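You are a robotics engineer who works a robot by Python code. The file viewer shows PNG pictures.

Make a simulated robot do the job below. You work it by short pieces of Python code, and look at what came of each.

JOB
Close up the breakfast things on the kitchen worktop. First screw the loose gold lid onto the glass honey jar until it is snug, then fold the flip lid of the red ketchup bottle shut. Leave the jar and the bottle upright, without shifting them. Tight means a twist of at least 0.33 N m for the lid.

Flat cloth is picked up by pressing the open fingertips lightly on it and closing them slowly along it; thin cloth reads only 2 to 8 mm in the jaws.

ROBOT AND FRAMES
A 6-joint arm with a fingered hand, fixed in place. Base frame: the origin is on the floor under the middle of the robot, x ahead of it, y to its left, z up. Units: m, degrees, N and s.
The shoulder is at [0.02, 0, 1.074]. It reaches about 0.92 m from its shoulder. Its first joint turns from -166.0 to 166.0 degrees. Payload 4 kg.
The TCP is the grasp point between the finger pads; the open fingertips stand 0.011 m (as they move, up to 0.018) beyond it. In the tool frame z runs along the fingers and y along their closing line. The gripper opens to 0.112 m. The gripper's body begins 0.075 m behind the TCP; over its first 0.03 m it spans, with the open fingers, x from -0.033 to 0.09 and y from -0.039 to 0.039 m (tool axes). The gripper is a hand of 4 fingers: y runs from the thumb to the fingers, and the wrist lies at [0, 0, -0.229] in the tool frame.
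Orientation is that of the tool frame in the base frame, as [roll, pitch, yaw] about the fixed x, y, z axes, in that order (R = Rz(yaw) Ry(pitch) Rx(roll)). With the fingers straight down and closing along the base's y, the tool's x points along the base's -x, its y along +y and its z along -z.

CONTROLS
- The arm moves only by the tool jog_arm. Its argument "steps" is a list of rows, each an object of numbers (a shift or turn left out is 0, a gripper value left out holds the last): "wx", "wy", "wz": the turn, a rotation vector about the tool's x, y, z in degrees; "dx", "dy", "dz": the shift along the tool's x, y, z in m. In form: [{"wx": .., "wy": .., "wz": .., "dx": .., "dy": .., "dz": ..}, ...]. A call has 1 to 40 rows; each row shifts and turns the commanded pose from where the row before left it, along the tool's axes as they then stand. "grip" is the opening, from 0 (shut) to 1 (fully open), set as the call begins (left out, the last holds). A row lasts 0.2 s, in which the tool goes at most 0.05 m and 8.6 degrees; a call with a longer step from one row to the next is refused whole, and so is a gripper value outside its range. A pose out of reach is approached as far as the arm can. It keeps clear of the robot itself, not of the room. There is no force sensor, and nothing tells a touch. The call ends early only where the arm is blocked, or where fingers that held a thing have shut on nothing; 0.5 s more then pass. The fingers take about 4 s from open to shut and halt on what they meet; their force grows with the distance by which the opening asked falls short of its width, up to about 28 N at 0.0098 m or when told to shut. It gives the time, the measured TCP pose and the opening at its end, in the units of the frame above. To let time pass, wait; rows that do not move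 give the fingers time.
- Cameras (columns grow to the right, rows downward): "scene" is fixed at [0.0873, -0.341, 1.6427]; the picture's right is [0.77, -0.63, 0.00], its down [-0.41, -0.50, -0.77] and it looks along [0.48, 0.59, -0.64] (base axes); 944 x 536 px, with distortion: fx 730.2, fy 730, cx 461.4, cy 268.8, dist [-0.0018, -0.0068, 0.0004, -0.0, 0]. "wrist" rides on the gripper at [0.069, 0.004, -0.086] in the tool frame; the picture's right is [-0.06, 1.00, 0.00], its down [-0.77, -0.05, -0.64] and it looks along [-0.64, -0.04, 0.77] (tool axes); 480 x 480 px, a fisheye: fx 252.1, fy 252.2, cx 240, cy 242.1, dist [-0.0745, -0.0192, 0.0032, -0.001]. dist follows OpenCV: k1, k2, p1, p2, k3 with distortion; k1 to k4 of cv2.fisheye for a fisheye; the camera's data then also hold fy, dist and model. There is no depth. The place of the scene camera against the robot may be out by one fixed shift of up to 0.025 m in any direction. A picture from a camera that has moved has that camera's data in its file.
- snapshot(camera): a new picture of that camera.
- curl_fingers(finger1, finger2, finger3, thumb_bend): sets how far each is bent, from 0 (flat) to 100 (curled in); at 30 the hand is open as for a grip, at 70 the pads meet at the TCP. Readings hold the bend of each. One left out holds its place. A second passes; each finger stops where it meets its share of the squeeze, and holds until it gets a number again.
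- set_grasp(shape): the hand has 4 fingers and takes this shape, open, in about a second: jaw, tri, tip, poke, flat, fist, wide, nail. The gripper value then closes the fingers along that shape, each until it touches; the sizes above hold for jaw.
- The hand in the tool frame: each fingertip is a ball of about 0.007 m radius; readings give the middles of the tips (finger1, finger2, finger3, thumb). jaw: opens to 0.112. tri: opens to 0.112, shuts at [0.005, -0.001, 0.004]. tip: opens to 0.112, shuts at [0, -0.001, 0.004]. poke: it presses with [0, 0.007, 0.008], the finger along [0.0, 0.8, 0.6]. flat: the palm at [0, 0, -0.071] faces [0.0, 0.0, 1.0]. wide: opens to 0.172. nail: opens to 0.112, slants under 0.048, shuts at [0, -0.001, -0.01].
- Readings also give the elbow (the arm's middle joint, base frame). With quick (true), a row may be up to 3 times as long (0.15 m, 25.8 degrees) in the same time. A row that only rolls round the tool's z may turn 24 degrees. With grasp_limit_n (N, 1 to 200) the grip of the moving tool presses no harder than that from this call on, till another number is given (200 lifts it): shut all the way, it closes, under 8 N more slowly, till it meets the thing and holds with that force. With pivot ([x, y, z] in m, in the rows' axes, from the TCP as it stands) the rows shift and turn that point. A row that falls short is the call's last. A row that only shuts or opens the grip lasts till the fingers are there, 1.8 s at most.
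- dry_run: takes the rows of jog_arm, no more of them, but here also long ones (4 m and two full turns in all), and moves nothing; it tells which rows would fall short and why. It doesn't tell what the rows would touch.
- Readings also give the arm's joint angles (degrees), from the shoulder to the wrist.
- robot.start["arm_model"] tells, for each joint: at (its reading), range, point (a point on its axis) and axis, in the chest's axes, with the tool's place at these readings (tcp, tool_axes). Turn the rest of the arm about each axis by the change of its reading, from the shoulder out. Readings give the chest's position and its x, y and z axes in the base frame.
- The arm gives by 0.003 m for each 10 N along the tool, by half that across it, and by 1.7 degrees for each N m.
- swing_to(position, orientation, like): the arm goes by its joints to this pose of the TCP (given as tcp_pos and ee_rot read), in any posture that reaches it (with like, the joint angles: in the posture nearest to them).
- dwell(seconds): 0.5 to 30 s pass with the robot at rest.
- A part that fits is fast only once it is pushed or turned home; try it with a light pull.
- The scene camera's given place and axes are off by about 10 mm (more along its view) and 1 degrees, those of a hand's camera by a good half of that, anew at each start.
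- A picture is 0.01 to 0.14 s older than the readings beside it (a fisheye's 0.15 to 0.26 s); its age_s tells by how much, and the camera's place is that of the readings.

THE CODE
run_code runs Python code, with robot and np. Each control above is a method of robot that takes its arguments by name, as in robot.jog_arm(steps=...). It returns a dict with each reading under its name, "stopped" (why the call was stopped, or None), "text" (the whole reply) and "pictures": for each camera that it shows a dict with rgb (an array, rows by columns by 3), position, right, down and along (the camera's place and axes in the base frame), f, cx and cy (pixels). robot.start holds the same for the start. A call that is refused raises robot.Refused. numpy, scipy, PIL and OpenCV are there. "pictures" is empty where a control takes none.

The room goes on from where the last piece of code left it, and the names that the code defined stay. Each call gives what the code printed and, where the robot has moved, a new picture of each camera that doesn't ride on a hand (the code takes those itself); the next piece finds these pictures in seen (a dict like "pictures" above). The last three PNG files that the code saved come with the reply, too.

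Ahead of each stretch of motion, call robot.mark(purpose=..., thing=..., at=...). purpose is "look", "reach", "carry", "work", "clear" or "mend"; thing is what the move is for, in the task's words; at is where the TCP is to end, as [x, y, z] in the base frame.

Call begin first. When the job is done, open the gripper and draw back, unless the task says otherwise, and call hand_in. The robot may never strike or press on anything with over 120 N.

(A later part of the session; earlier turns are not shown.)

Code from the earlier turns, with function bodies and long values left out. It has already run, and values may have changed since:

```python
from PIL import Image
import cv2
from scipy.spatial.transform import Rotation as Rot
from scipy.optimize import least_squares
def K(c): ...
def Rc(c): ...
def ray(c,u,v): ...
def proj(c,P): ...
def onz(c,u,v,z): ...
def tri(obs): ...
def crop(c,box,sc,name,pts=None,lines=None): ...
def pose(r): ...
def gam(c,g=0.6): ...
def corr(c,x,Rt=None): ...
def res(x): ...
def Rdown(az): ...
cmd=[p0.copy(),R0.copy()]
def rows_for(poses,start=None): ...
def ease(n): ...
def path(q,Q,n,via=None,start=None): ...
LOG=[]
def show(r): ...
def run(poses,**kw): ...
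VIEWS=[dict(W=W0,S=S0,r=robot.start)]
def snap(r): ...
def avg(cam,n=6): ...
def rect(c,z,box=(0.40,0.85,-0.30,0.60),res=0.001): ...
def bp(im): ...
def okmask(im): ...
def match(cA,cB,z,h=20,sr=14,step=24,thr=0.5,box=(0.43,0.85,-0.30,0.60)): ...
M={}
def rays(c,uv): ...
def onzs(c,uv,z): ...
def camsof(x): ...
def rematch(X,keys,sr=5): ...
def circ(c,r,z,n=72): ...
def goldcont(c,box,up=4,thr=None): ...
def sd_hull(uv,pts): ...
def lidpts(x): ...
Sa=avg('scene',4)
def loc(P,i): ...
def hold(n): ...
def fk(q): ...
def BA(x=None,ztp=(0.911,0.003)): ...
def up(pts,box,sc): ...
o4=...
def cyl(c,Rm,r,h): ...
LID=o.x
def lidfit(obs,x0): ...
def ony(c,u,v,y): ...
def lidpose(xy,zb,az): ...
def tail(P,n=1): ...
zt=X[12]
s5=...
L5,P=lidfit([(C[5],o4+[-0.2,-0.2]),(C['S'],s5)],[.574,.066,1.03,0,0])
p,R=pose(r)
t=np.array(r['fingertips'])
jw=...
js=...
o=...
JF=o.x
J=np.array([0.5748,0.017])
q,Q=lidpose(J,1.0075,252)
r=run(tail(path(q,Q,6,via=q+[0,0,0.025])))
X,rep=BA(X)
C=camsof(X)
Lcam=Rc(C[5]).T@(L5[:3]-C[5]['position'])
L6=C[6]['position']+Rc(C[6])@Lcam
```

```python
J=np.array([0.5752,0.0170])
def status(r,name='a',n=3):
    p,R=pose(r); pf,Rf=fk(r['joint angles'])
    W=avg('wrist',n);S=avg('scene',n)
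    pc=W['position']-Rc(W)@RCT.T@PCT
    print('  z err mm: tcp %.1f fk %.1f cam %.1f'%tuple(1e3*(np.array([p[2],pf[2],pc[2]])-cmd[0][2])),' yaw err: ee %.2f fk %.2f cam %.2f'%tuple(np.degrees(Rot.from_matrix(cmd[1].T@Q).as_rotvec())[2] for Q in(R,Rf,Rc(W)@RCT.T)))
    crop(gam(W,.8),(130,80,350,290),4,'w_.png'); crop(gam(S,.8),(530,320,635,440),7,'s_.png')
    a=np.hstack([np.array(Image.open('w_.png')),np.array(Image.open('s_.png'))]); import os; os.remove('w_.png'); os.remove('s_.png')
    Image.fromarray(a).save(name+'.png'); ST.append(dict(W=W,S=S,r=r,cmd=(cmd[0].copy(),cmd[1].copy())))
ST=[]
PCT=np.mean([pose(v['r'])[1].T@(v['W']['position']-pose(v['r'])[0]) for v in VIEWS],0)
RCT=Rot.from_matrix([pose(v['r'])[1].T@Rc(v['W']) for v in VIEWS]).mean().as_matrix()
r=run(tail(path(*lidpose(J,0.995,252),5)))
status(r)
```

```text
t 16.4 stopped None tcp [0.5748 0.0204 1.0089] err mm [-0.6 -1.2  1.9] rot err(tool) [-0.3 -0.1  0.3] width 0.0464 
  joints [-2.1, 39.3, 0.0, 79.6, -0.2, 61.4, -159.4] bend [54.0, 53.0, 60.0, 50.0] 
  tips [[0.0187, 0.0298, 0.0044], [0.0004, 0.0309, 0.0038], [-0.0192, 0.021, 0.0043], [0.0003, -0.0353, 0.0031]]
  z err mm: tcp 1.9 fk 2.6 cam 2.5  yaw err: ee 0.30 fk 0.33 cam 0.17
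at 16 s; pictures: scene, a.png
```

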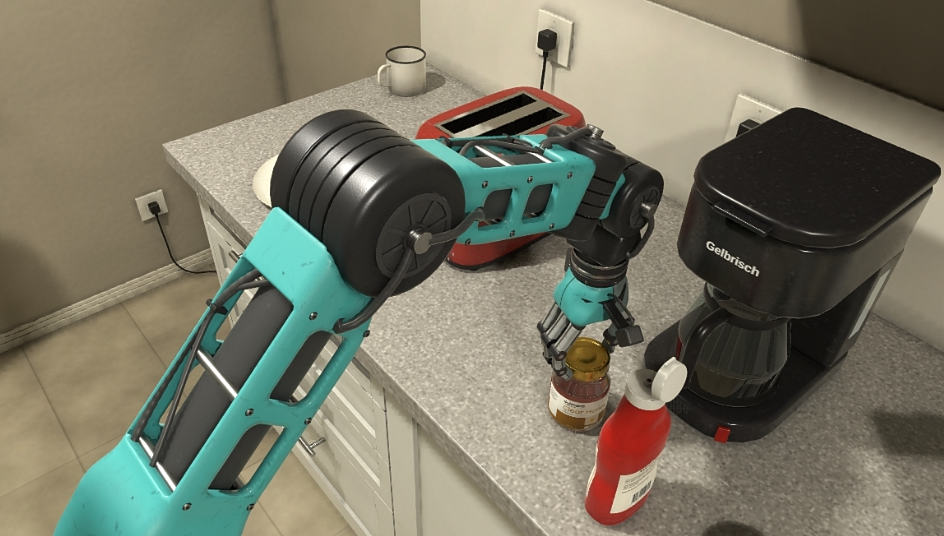

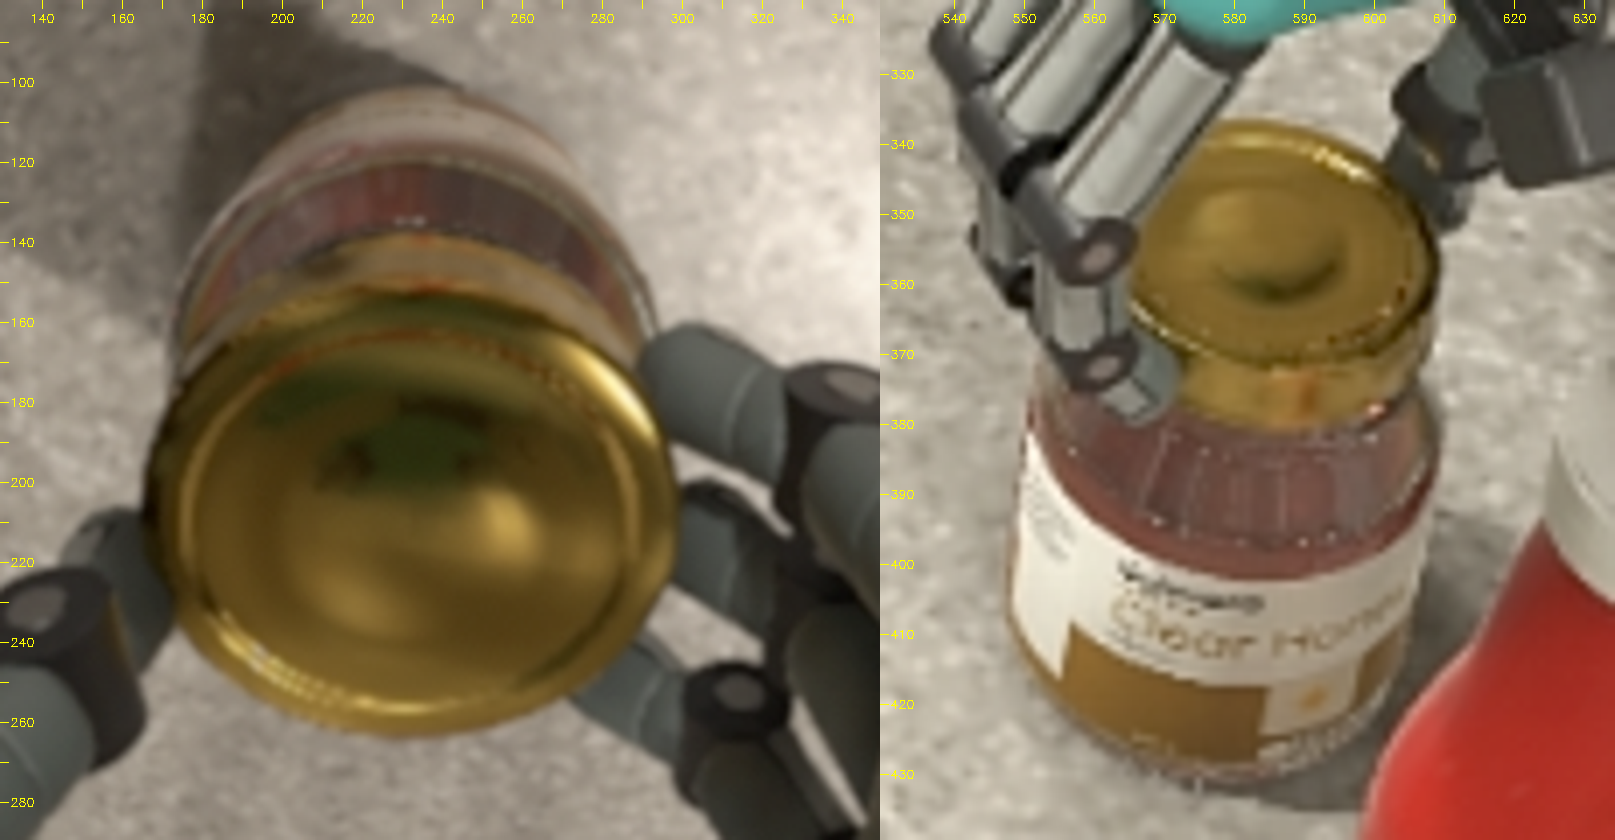

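```python
# jar rotation from its label, against the start picture
def unwrap(S,Jc,rad=0.0345):
    c=dict(C['S']); a=np.radians(np.arange(150,290,0.5)); z=np.arange(zt+0.058,zt+0.008,-0.0005)
    A,Z=np.meshgrid(a,z); uv=proj(c,np.c_[Jc[0]+rad*np.cos(A.ravel()),Jc[1]+rad*np.sin(A.ravel()),Z.ravel()]).reshape(*A.shape,2).astype(np.float32)
    return cv2.remap(S['rgb'],uv[...,0],uv[...,1],cv2.INTER_CUBIC)
U0=unwrap(Sa,JF[:2])
def jarrot(S):
    U=unwrap(S,JF[:2]); g=lambda u:np.log(u.astype(np.float32)+10)
    m=cv2.matchTemplate(g(U),g(U0)[8:-8,90:220],cv2.TM_CCOEFF_NORMED); k,l=np.unravel_index(m.argmax(),m.shape)
    print('  jar turned (ccw +) %.1f deg, label dz %.1f mm, score %.2f'%((l-90)*.5,-(k-8)*.5,m[k,l]))
cur=dict(az=252.,zb=0.995)
def turn(az,zb,n=None,zfast=None):
    n=n or int(np.ceil(abs(az-cur['az'])/8.3)); P=[]
    for i in range(1,n+1):
        s=i/n; sz=s if zfast is None else min(1,i/zfast)
        P.append(lidpose(J,cur['zb']+(zb-cur['zb'])*sz,cur['az']+(az-cur['az'])*s))
    r=run(P); cur.update(az=az,zb=zb); return r
jarrot(ST[-1]['S'])
robot.mark(purpose='work',thing='gold lid',at=list(map(float,lidpose(J,0.992,-70)[0])))
r=turn(152,0.992); status(r); jarrot(ST[-1]['S'])
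```

```text
jar turned (ccw +) 1.0 deg, label dz 0.5 mm, score 0.98
t 19.5 stopped None tcp [0.5793 0.0163 1.0071] err mm [-0.3  0.3  3.1] rot err(tool) [-0.2 -0.3 -0.2] width 0.0466 
  joints [-1.6, 39.6, 0.0, 79.3, -0.1, 60.7, -60.7] bend [55.0, 53.0, 60.0, 50.0] 
  tips [[0.0187, 0.0298, 0.0044], [0.0004, 0.0309, 0.0038], [-0.0192, 0.021, 0.0043], [0.0003, -0.0353, 0.0031]]
  z err mm: tcp 3.1 fk 4.2 cam 4.1  yaw err: ee -0.20 fk -0.38 cam -0.30
  jar turned (ccw +) -17.5 deg, label dz -1.0 mm, score 0.91
at 19 s; pictures: scene, a.png
```

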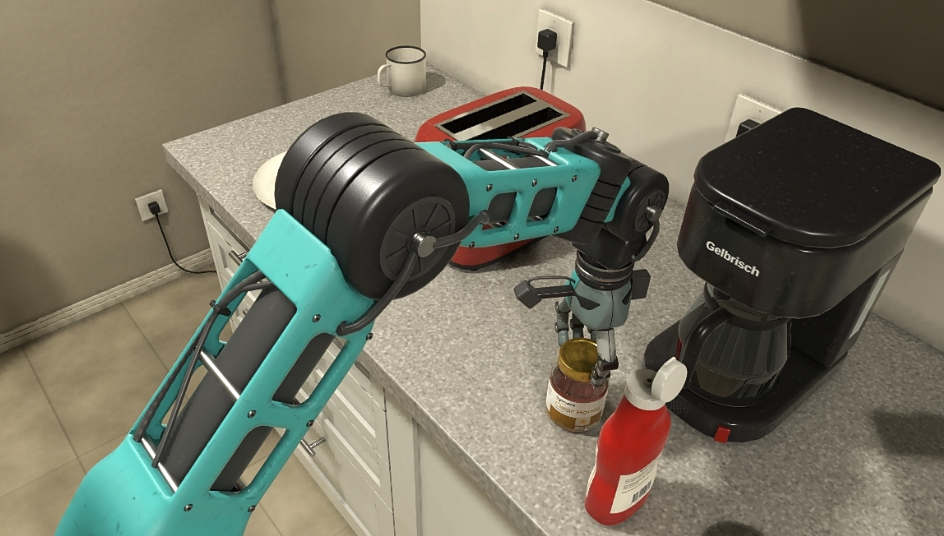

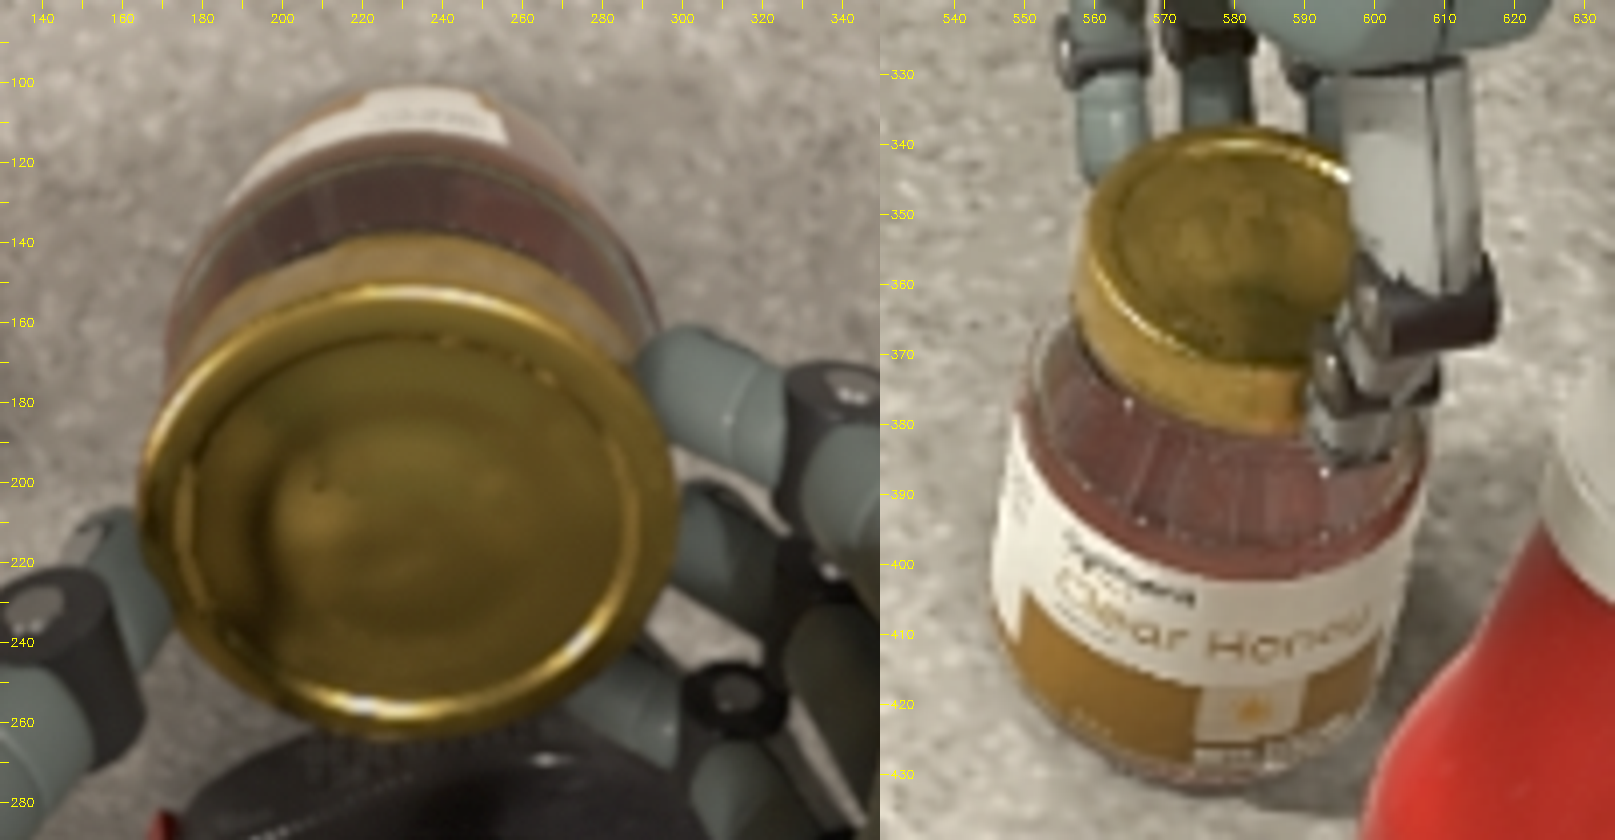

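```python
LC=np.array([0.006,-0.002,0.012]); J=(cmd[0]+cmd[1]@LC)[:2]; print(J)
P=[lidpose(J,0.990,152),lidpose(J,0.988,152),lidpose(J,0.9875,149),lidpose(J,0.9873,145),lidpose(J,0.9872,142)]
r=run(tail(P)); cur.update(az=142,zb=0.9872); status(r); jarrot(ST[-1]['S'])
```

```text
[0.5734 0.017 ]
t 20.8 stopped None tcp [0.5797 0.0148 1.006 ] err mm [ 0.3 -0.1  6.8] rot err(tool) [-0.5 -0.4 -0.4] width 0.0467 
  joints [-1.4, 39.6, 0.0, 79.5, -0.2, 60.4, -50.8] bend [55.0, 53.0, 61.0, 50.0] 
  tips [[0.0187, 0.0298, 0.0044], [-0.0005, 0.0299, 0.0044], [-0.0192, 0.0204, 0.0035], [0.0003, -0.0353, 0.0031]]
  z err mm: tcp 6.8 fk 8.0 cam 7.2  yaw err: ee -0.40 fk -0.37 cam -0.36
  jar turned (ccw +) -19.0 deg, label dz -1.5 mm, score 0.91
at 21 s; pictures: scene, a.png
```

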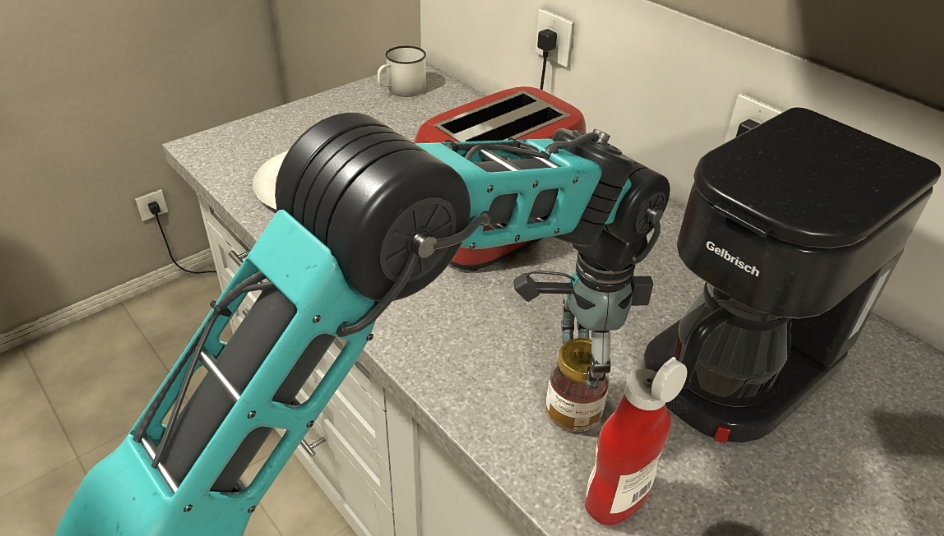

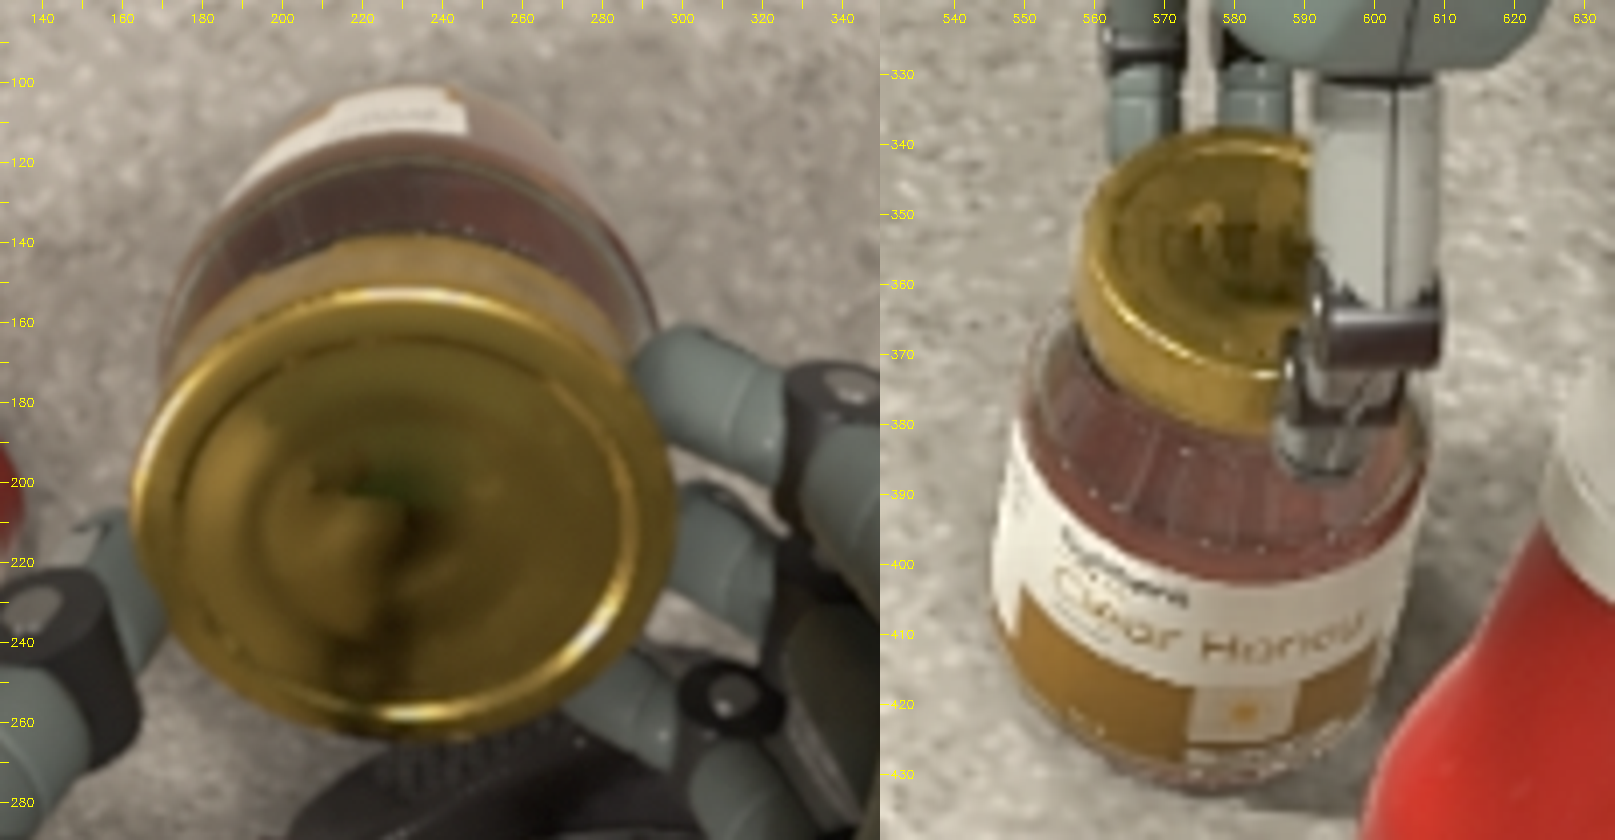

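```python
P=[lidpose(J,0.985,142),lidpose(J,0.9848,138),lidpose(J,0.9847,132),lidpose(J,0.9846,127)]
r=run(tail(P)); cur.update(az=127,zb=0.9846); status(r); jarrot(ST[-1]['S'])
```

```text
t 22.1 stopped None tcp [0.5802 0.0128 1.0047] err mm [ 1.6 -0.7  8.1] rot err(tool) [-0.  -0.1  0. ] width 0.0459 
  joints [-1.3, 40.0, 0.0, 79.3, -0.1, 60.6, -35.7] bend [54.0, 53.0, 62.0, 50.0] 
  tips [[0.0187, 0.0298, 0.0044], [-0.0005, 0.0299, 0.0044], [-0.0188, 0.0186, 0.0026], [-0.0007, -0.0356, 0.0023]]
  z err mm: tcp 8.1 fk 7.7 cam 8.5  yaw err: ee 0.00 fk -0.08 cam 0.04
  jar turned (ccw +) -23.0 deg, label dz -2.0 mm, score 0.88
at 22 s; pictures: scene, a.png
```

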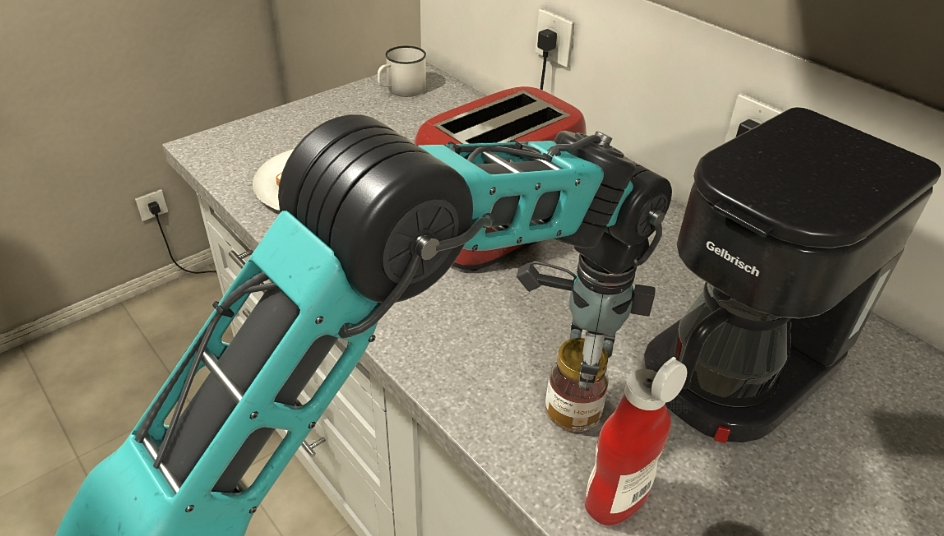

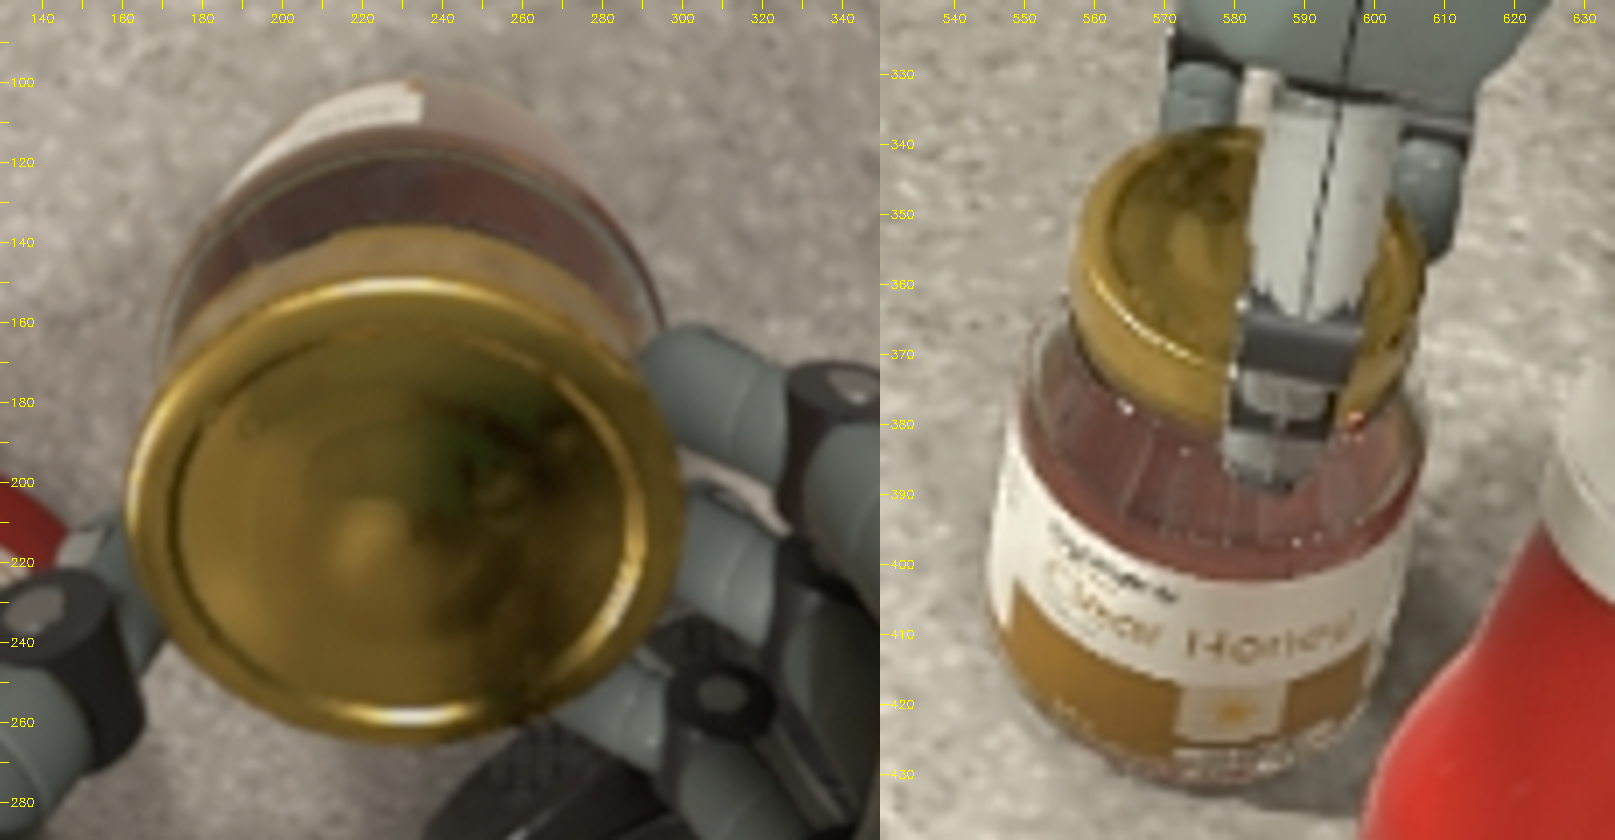

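```python
from scipy.ndimage import map_coordinates, gaussian_filter
def edgepts(ch,uv,nrm,sign,w=3.0):
    out=[]
    t=np.arange(-w,w+.01,.1)
    for p,n in zip(uv,nrm):
        v=map_coordinates(ch,[p[1]+t*n[1],p[0]+t*n[0]],order=3,prefilter=False); g=np.gradient(v)*sign; k=g.argmax()
        ww=np.clip(g-0.5*g[k],0,None)*(np.abs(t-t[k])<1.5); out.append(p+n*(ww@t/ww.sum()))
    return np.array(out)
def arc(c,r,z,a0,a1,n=20):
    a=np.radians(np.linspace(a0,a1,n)); return np.c_[c[0]+r*np.cos(a),c[1]+r*np.sin(a),np.full(n,z)]
def arcedge(S,ch,c,r,z,a0,a1,sign,n=20,w=3.):
    uv=proj(C['S'],arc(c,r,z,a0,a1,n)); t=np.gradient(uv,axis=0); nr=np.c_[t[:,1],-t[:,0]]; nr/=np.linalg.norm(nr,axis=1)[:,None]
    nr*=np.sign(((uv-proj(C['S'],[c[0],c[1],z]))*nr).sum(1))[:,None]
    return edgepts(ch,uv,nr,sign,w)
def measure(S,c0,lidarcs,name=None):
    f=S['rgb'].astype(float); G=f[...,1]; B=f[...,2]
    e=arcedge(S,G,c0,LAB[0],LAB[1],165,275,+1,30)
    o=least_squares(lambda x:sd_hull(proj(C['S'],circ(x,LAB[0],LAB[1],240)),e),c0,x_scale=.001,loss='soft_l1',f_scale=.3); c=o.x
    el=np.vstack([arcedge(S,B,c,.028,1.009,a,b,+1,10) for a,b in lidarcs])
    o2=least_squares(lambda x:sd_hull(proj(C['S'],cyl(np.r_[c,x[0]],np.eye(3),LID[2],LID[3])),el),[.996],x_scale=.001,loss='soft_l1',f_scale=.3)
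    print('  jar xy',c,'lid bottom z',o2.x,np.abs(o.fun).mean().round(2),np.abs(o2.fun).mean().round(2))
    if name: crop(S,(540,325,620,440),8,name,lines=[e,el])
    return c,o2.x[0]
LAB=[0.035,0.964]
e=arcedge(Sa,Sa['rgb'][...,1].astype(float),JF[:2],*LAB,165,275,+1,30)
o=least_squares(lambda x:sd_hull(proj(C['S'],circ(JF[:2],x[0],x[1],240)),e),LAB,x_scale=.001); LAB=o.x; print(LAB,np.abs(o.fun).mean())
def jarrot(S,c):
    U=unwrap(S,c,LAB[0]); g=lambda u:np.log(u.astype(np.float32)+10)
    m=cv2.matchTemplate(g(U),g(unwrap(Sa,JF[:2],LAB[0]))[8:-8,120:230],cv2.TM_CCOEFF_NORMED); k,l=np.unravel_index(m.argmax(),m.shape)
    print('  jar turned (ccw +) %.1f deg, label dz %.1f mm, score %.2f'%((l-120)*.5,-(k-8)*.5,m[k,l]))
for s_,arcs,nm in zip(ST,([(10,50)],[(10,70)],[(20,70)],[(40,75)]),('a.png',None,'b.png','c.png')):
    c,z=measure(s_['S'],JF[:2]+([0,0] if s_ is ST[0] else [-.002,.002]),arcs,nm); jarrot(s_['S'],c)
```

```text
[0.034  0.9646] 0.31868809777145596
  jar xy [0.5753 0.0172] lid bottom z [0.9975] 0.13 0.42
  jar turned (ccw +) 1.0 deg, label dz -0.5 mm, score 0.98
  jar xy [0.5738 0.0183] lid bottom z [0.9932] 0.14 1.62
  jar turned (ccw +) -14.5 deg, label dz -0.5 mm, score 0.92
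  jar xy [0.5735 0.0179] lid bottom z [0.9963] 0.13 0.88
  jar turned (ccw +) -17.0 deg, label dz -0.5 mm, score 0.92
  jar xy [0.5732 0.0186] lid bottom z [0.9963] 0.15 0.08
  jar turned (ccw +) -19.5 deg, label dz -0.5 mm, score 0.90
at 22 s; pictures: a.png, b.png, c.png
```

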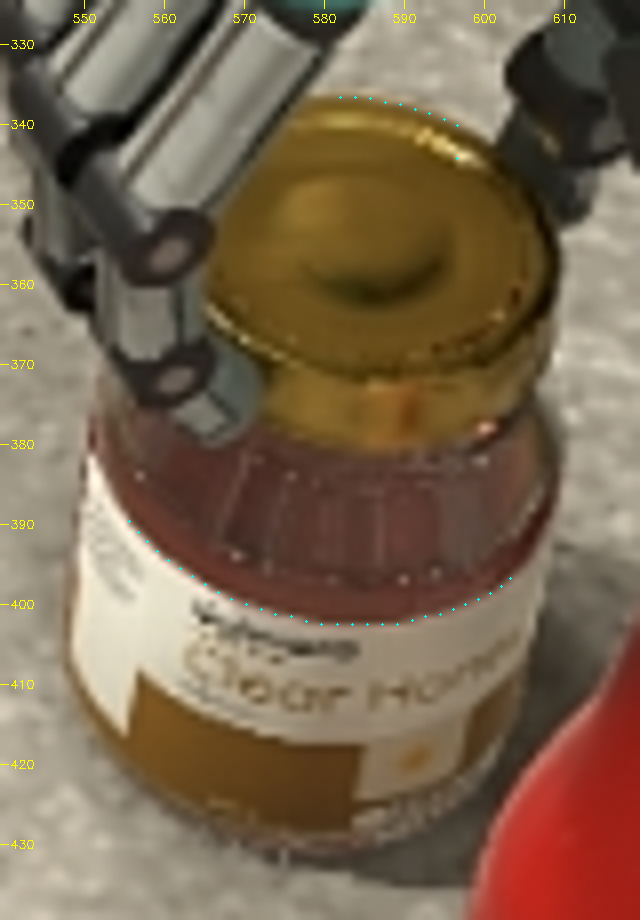

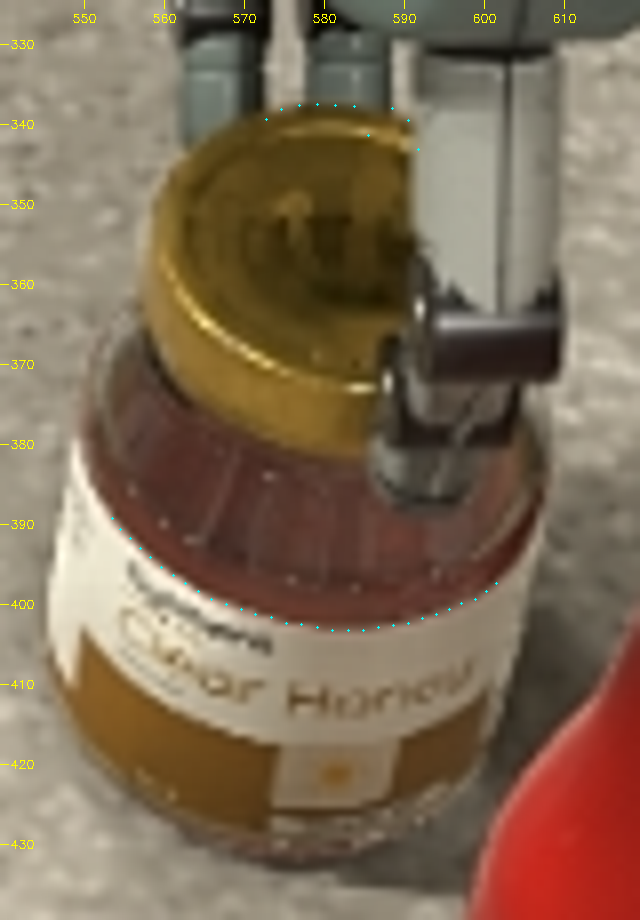

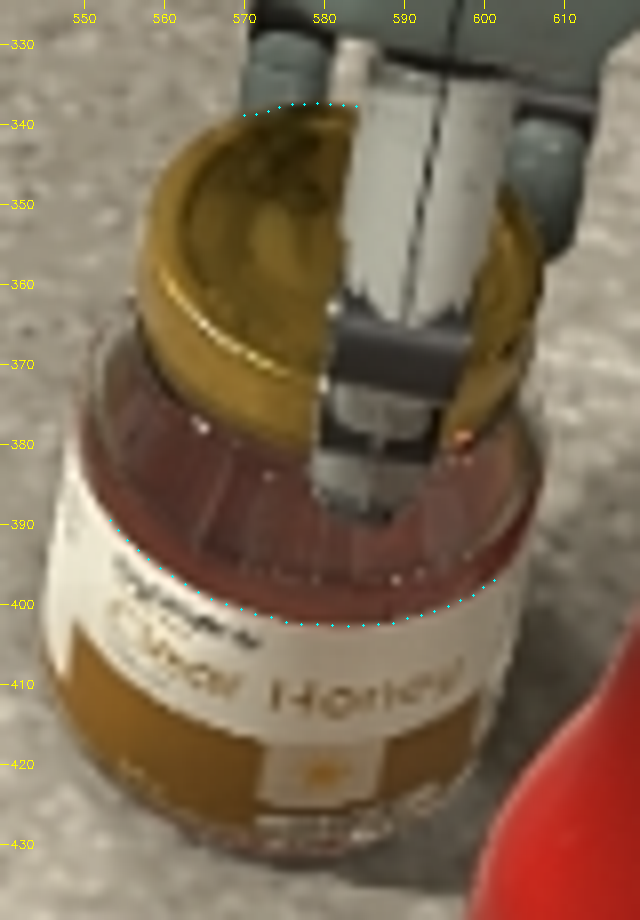

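```python
r=turn(107,0.9863,n=3,zfast=1); status(r); c,z=measure(ST[-1]['S'],c,[(60,110)]); jarrot(ST[-1]['S'],c)
def ik(p,R,q0):
    def f(x):
        P,Q=fk(np.insert(x,2,0)); U,_,Vt=np.linalg.svd(Q); return np.r_[P-p,0.3*Rot.from_matrix(R.T@U@Vt).as_rotvec()]
    return np.insert(least_squares(f,np.delete(np.array(q0,float),2),xtol=1e-12,ftol=1e-14,gtol=1e-14).x,2,0)
for r_,cp,cR in LOG: print(r_['t'],(np.array(r_['joint angles'])-ik(cp,cR,r_['joint angles'])).round(2))
```

```text
t 23.0 stopped None tcp [0.5776 0.0109 1.0046] err mm [ 0.5 -1.   6.3] rot err(tool) [-0.1  0.  -0.3] width 0.0459 
  joints [-1.1, 39.7, 0.0, 79.9, 0.0, 60.4, -16.2] bend [54.0, 53.0, 62.0, 50.0] 
  tips [[0.0187, 0.0298, 0.0044], [-0.0005, 0.0299, 0.0044], [-0.0188, 0.0186, 0.0026], [-0.0007, -0.0356, 0.0023]]
  z err mm: tcp 6.3 fk 6.0 cam 6.4  yaw err: ee -0.30 fk -0.30 cam -0.26
code24:8: RuntimeWarning: invalid value encountered in scalar divide
  ww=np.clip(g-0.5*g[k],0,None)*(np.abs(t-t[k])<1.5); out.append(p+n*(ww@t/ww.sum()))
Traceback (most recent call last):
  File "code25", line 2, in <module>
    r=turn(107,0.9863,n=3,zfast=1); status(r); c,z=measure(ST[-1]['S'],c,[(60,110)]); jarrot(ST[-1]['S'],c)
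                                                   ~~~~~~~^^^^^^^^^^^^^^^^^^^^^^^^^^
  File "code24", line 21, in measure
    o2=least_squares(lambda x:sd_hull(proj(C['S'],cyl(np.r_[c,x[0]],np.eye(3),LID[2],LID[3])),el),[.996],x_scale=.001,loss='soft_l1',f_scale=.3)
ValueError: Residuals are not finite in the initial point.
at 23 s; pictures: scene, a.png
```

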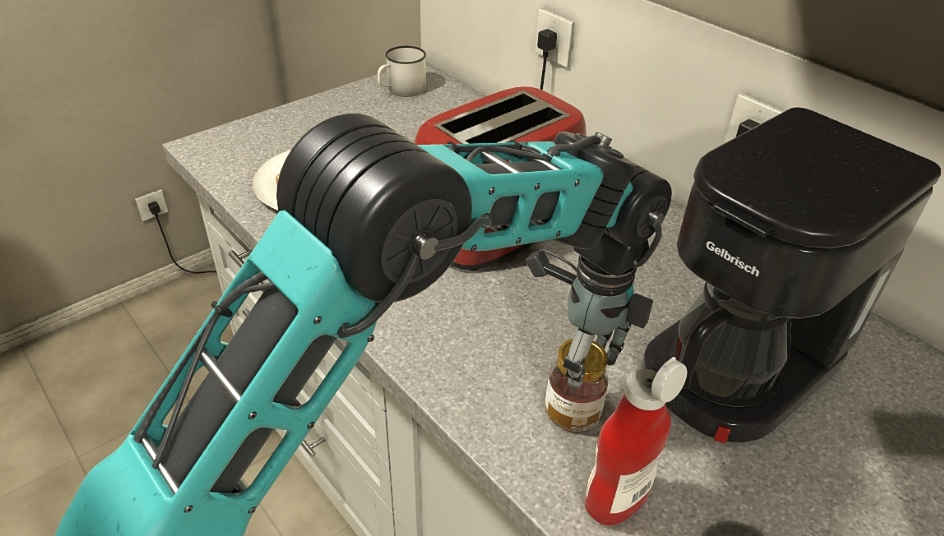

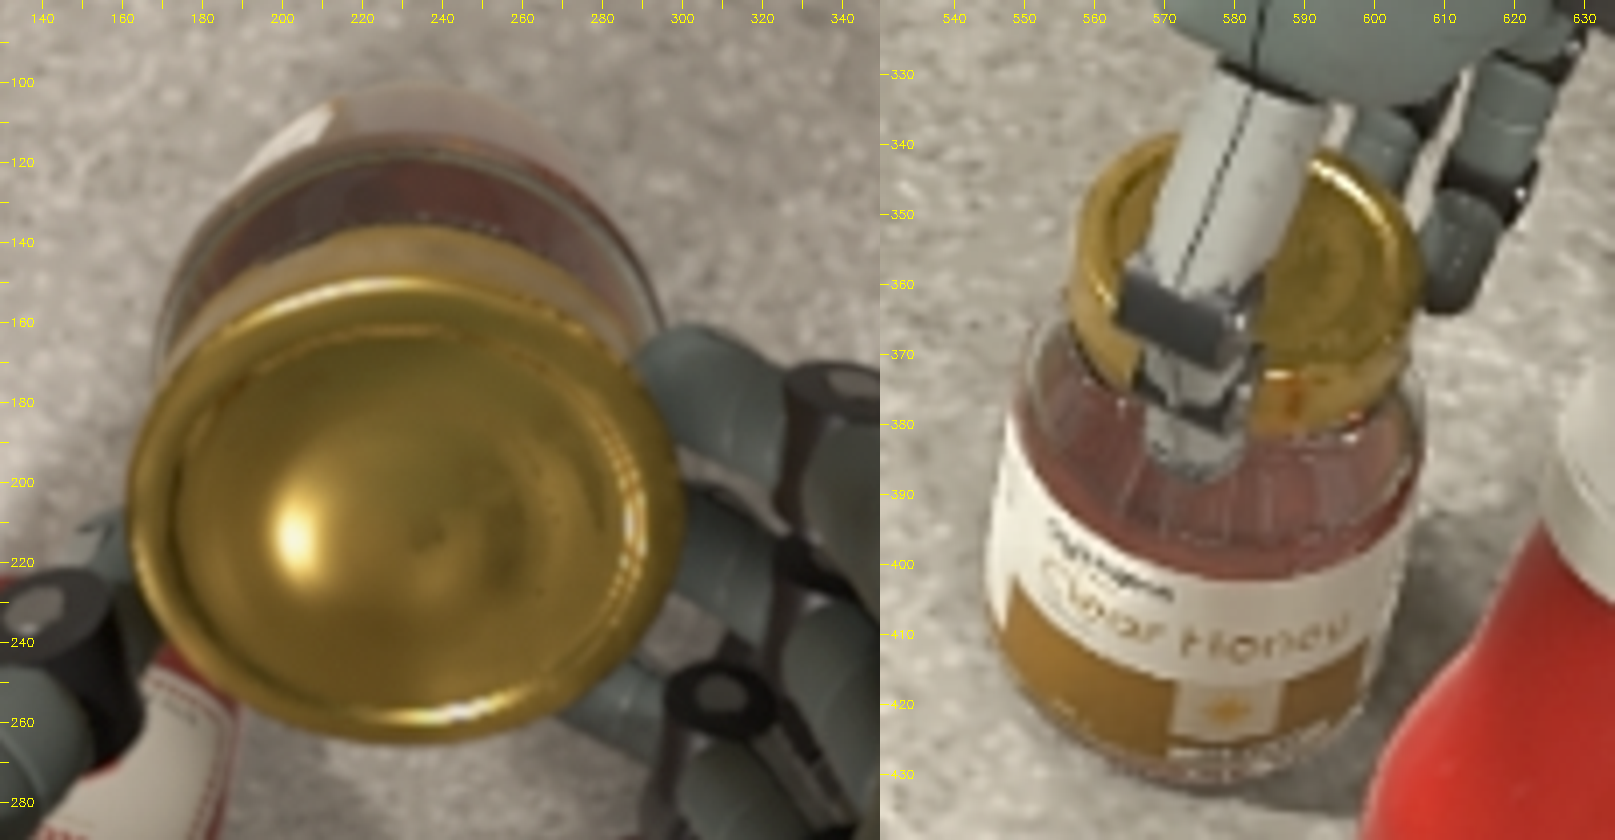

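```python
_edge=edgepts
def edgepts(*a,**k):
    with np.errstate(all='ignore'): e=_edge(*a,**k)
    return e[np.isfinite(e).all(1)]
def ik(p,R,q0):
    def f(x):
        P,Q=fk(np.insert(x,2,0)); U,_,Vt=np.linalg.svd(Q); return np.r_[P-p,0.3*Rot.from_matrix(R.T@U@Vt).as_rotvec()]
    return np.insert(least_squares(f,np.delete(np.array(q0,float),2),xtol=1e-12,ftol=1e-14,gtol=1e-14).x,2,0)
c,z=measure(ST[-1]['S'],c,[(70,110)]); jarrot(ST[-1]['S'],c)
r=turn(41,0.9855,n=8); status(r); c,z=measure(ST[-1]['S'],c,[(0,60)]); jarrot(ST[-1]['S'],c)
for r_,cp,cR in LOG: print(r_['t'],(np.array(r_['joint angles'])-ik(cp,cR,r_['joint angles'])).round(2))
```

```text
jar xy [0.5731 0.0189] lid bottom z [0.9964] 0.13 0.21
  jar turned (ccw +) -20.0 deg, label dz -0.5 mm, score 0.89
t 25.0 stopped None tcp [0.5708 0.0122 1.0032] err mm [0.6 0.6 5.7] rot err(tool) [-0.3  0.2 -0.4] width 0.0454 
  joints [-1.3, 38.6, 0.0, 82.2, 0.2, 58.9, 49.8] bend [54.0, 53.0, 63.0, 50.0] 
  tips [[0.0187, 0.0298, 0.0044], [-0.0005, 0.0299, 0.0044], [-0.0188, 0.0171, 0.003], [-0.0007, -0.0356, 0.0023]]
  z err mm: tcp 5.7 fk 6.2 cam 6.2  yaw err: ee -0.40 fk -0.33 cam -0.49
  jar xy [0.5753 0.0204] lid bottom z [0.995] 0.14 0.87
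  jar turned (ccw +) -29.5 deg, label dz -0.5 mm, score 0.86
2.1 [-0.14  0.14  0.   -0.07  0.4   0.13  0.14]
4.3 [ 0.    0.21  0.   -0.11 -0.1  -0.01  0.  ]
6.0 [ 0.11  0.08  0.    0.06 -0.1  -0.13 -0.01]
6.9 [ 0.29 -0.1   0.   -0.13 -0.5   0.03  0.01]
10.0 [ 0.29 -0.1   0.   -0.23 -0.6   0.03  0.11]
13.5 [ 0.08  0.11  0.   -0.18 -0.2   0.17  0.32]
15.1 [ 0.02 -0.12  0.   -0.04 -0.    0.16  0.28]
16.4 [ 0.12 -0.01  0.   -0.52 -0.2   0.83  0.38]
19.5 [ 0.04 -0.49  0.    0.12 -0.1  -0.03 -0.33]
20.8 [ 0.13 -0.74  0.   -0.17 -0.2   0.4  -0.32]
22.1 [ 0.08 -0.39  0.   -0.8  -0.1   1.09 -0.08]
23.0 [ 0.12 -0.35  0.   -0.53  0.    0.88 -0.42]
25.0 [-0.1  -0.51  0.   -0.27  0.2   0.48 -0.4 ]
at 25 s; pictures: scene, a.png
```

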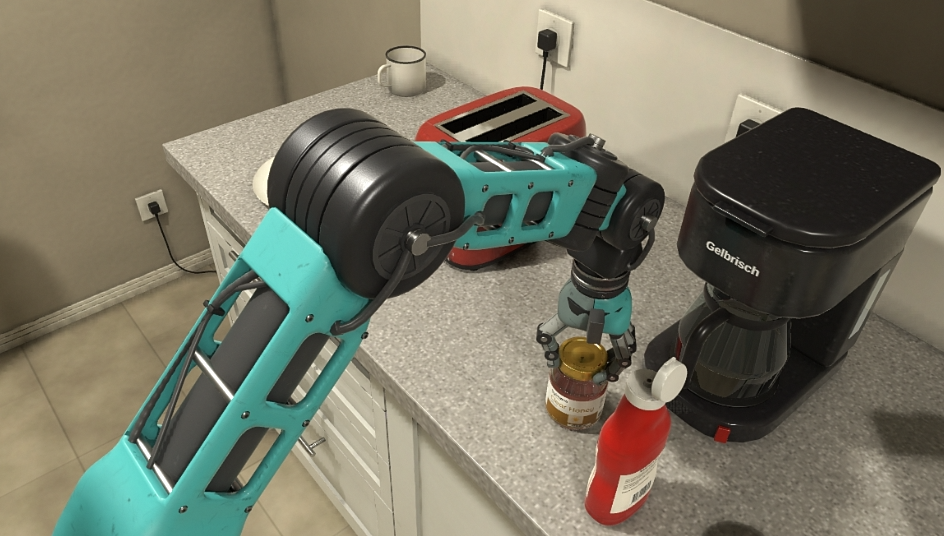

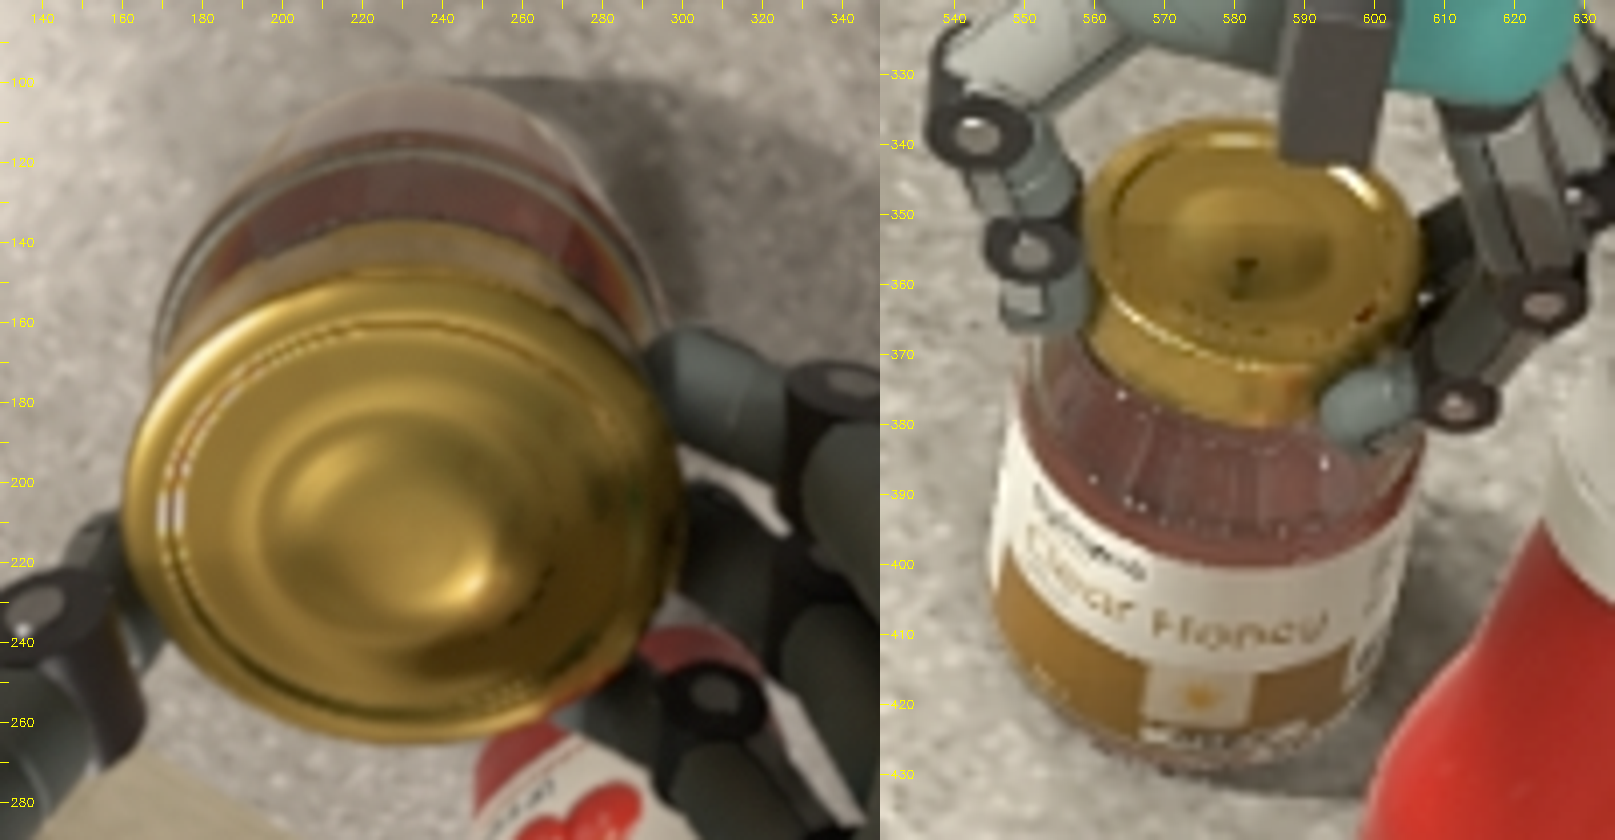

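```python
def tipcircle(r):
    t=np.array(r['fingertips']);o=least_squares(lambda x:np.hypot(t[:,0]-x[0],t[:,1]-x[1])-x[2],[0,0,.035]); return o.x
tc=tipcircle(r); p,R=pose(r); pf,Rf=fk(r['joint angles']); print(tc,p+R@[tc[0],tc[1],0],pf+Rf@[tc[0],tc[1],0],cmd[0]+cmd[1]@[tc[0],tc[1],0])
J=np.array([0.5752,0.0191]); LC=np.array([0,-0.001,0.014])
q,Q=lidpose(J,0.995,236)
robot.mark(purpose='reach',thing='gold lid',at=list(map(float,q)))
r=run([(cmd[0]+[0,0,0.0055],cmd[1])])
P=path(cmd[0]+[0,0,0.001],cmd[1],2)
P+=[(P[-1][0]+(q-P[-1][0])*s,Rdown(a)) for s,a in((0.0,41),(0.3,41),(0.7,44),(1,52))]
r=run(P,grip=0.72)
status(r)
```

```text
[ 0.0089 -0.0029  0.0341] [0.5756 0.0202 1.0032] [0.5753 0.0199 1.0037] [0.575  0.0196 0.9975]
t 25.4 stopped None tcp [0.5695 0.0116 1.0045] err mm [-0.7  0.   1.5] rot err(tool) [-0.2  0.  -0.3] width 0.0454 
  joints [-1.3, 38.6, 0.0, 82.0, 0.3, 59.3, 49.8] bend [54.0, 53.0, 63.0, 50.0] 
  tips [[0.0187, 0.0298, 0.0044], [-0.0005, 0.0299, 0.0044], [-0.0187, 0.0178, 0.003], [0.0, -0.0341, 0.0019]]
t 28.5 stopped None tcp [0.5741 0.0195 1.0085] err mm [-0.3 -0.2 -0.5] rot err(tool) [ 0.  -0.1  0.1] width 0.0803 
  joints [-2.2, 39.0, 0.0, 80.1, 0.4, 61.0, 40.0] bend [42.0, 41.0, 41.0, 41.0] 
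  tips [[0.019, 0.0472, 0.004], [-0.0012, 0.0476, 0.0037], [-0.0186, 0.0467, 0.004], [-0.0001, -0.0488, 0.0027]]
  z err mm: tcp -0.5 fk 1.1 cam 1.4  yaw err: ee 0.10 fk 0.15 cam -0.01
at 29 s; pictures: scene, a.png
```

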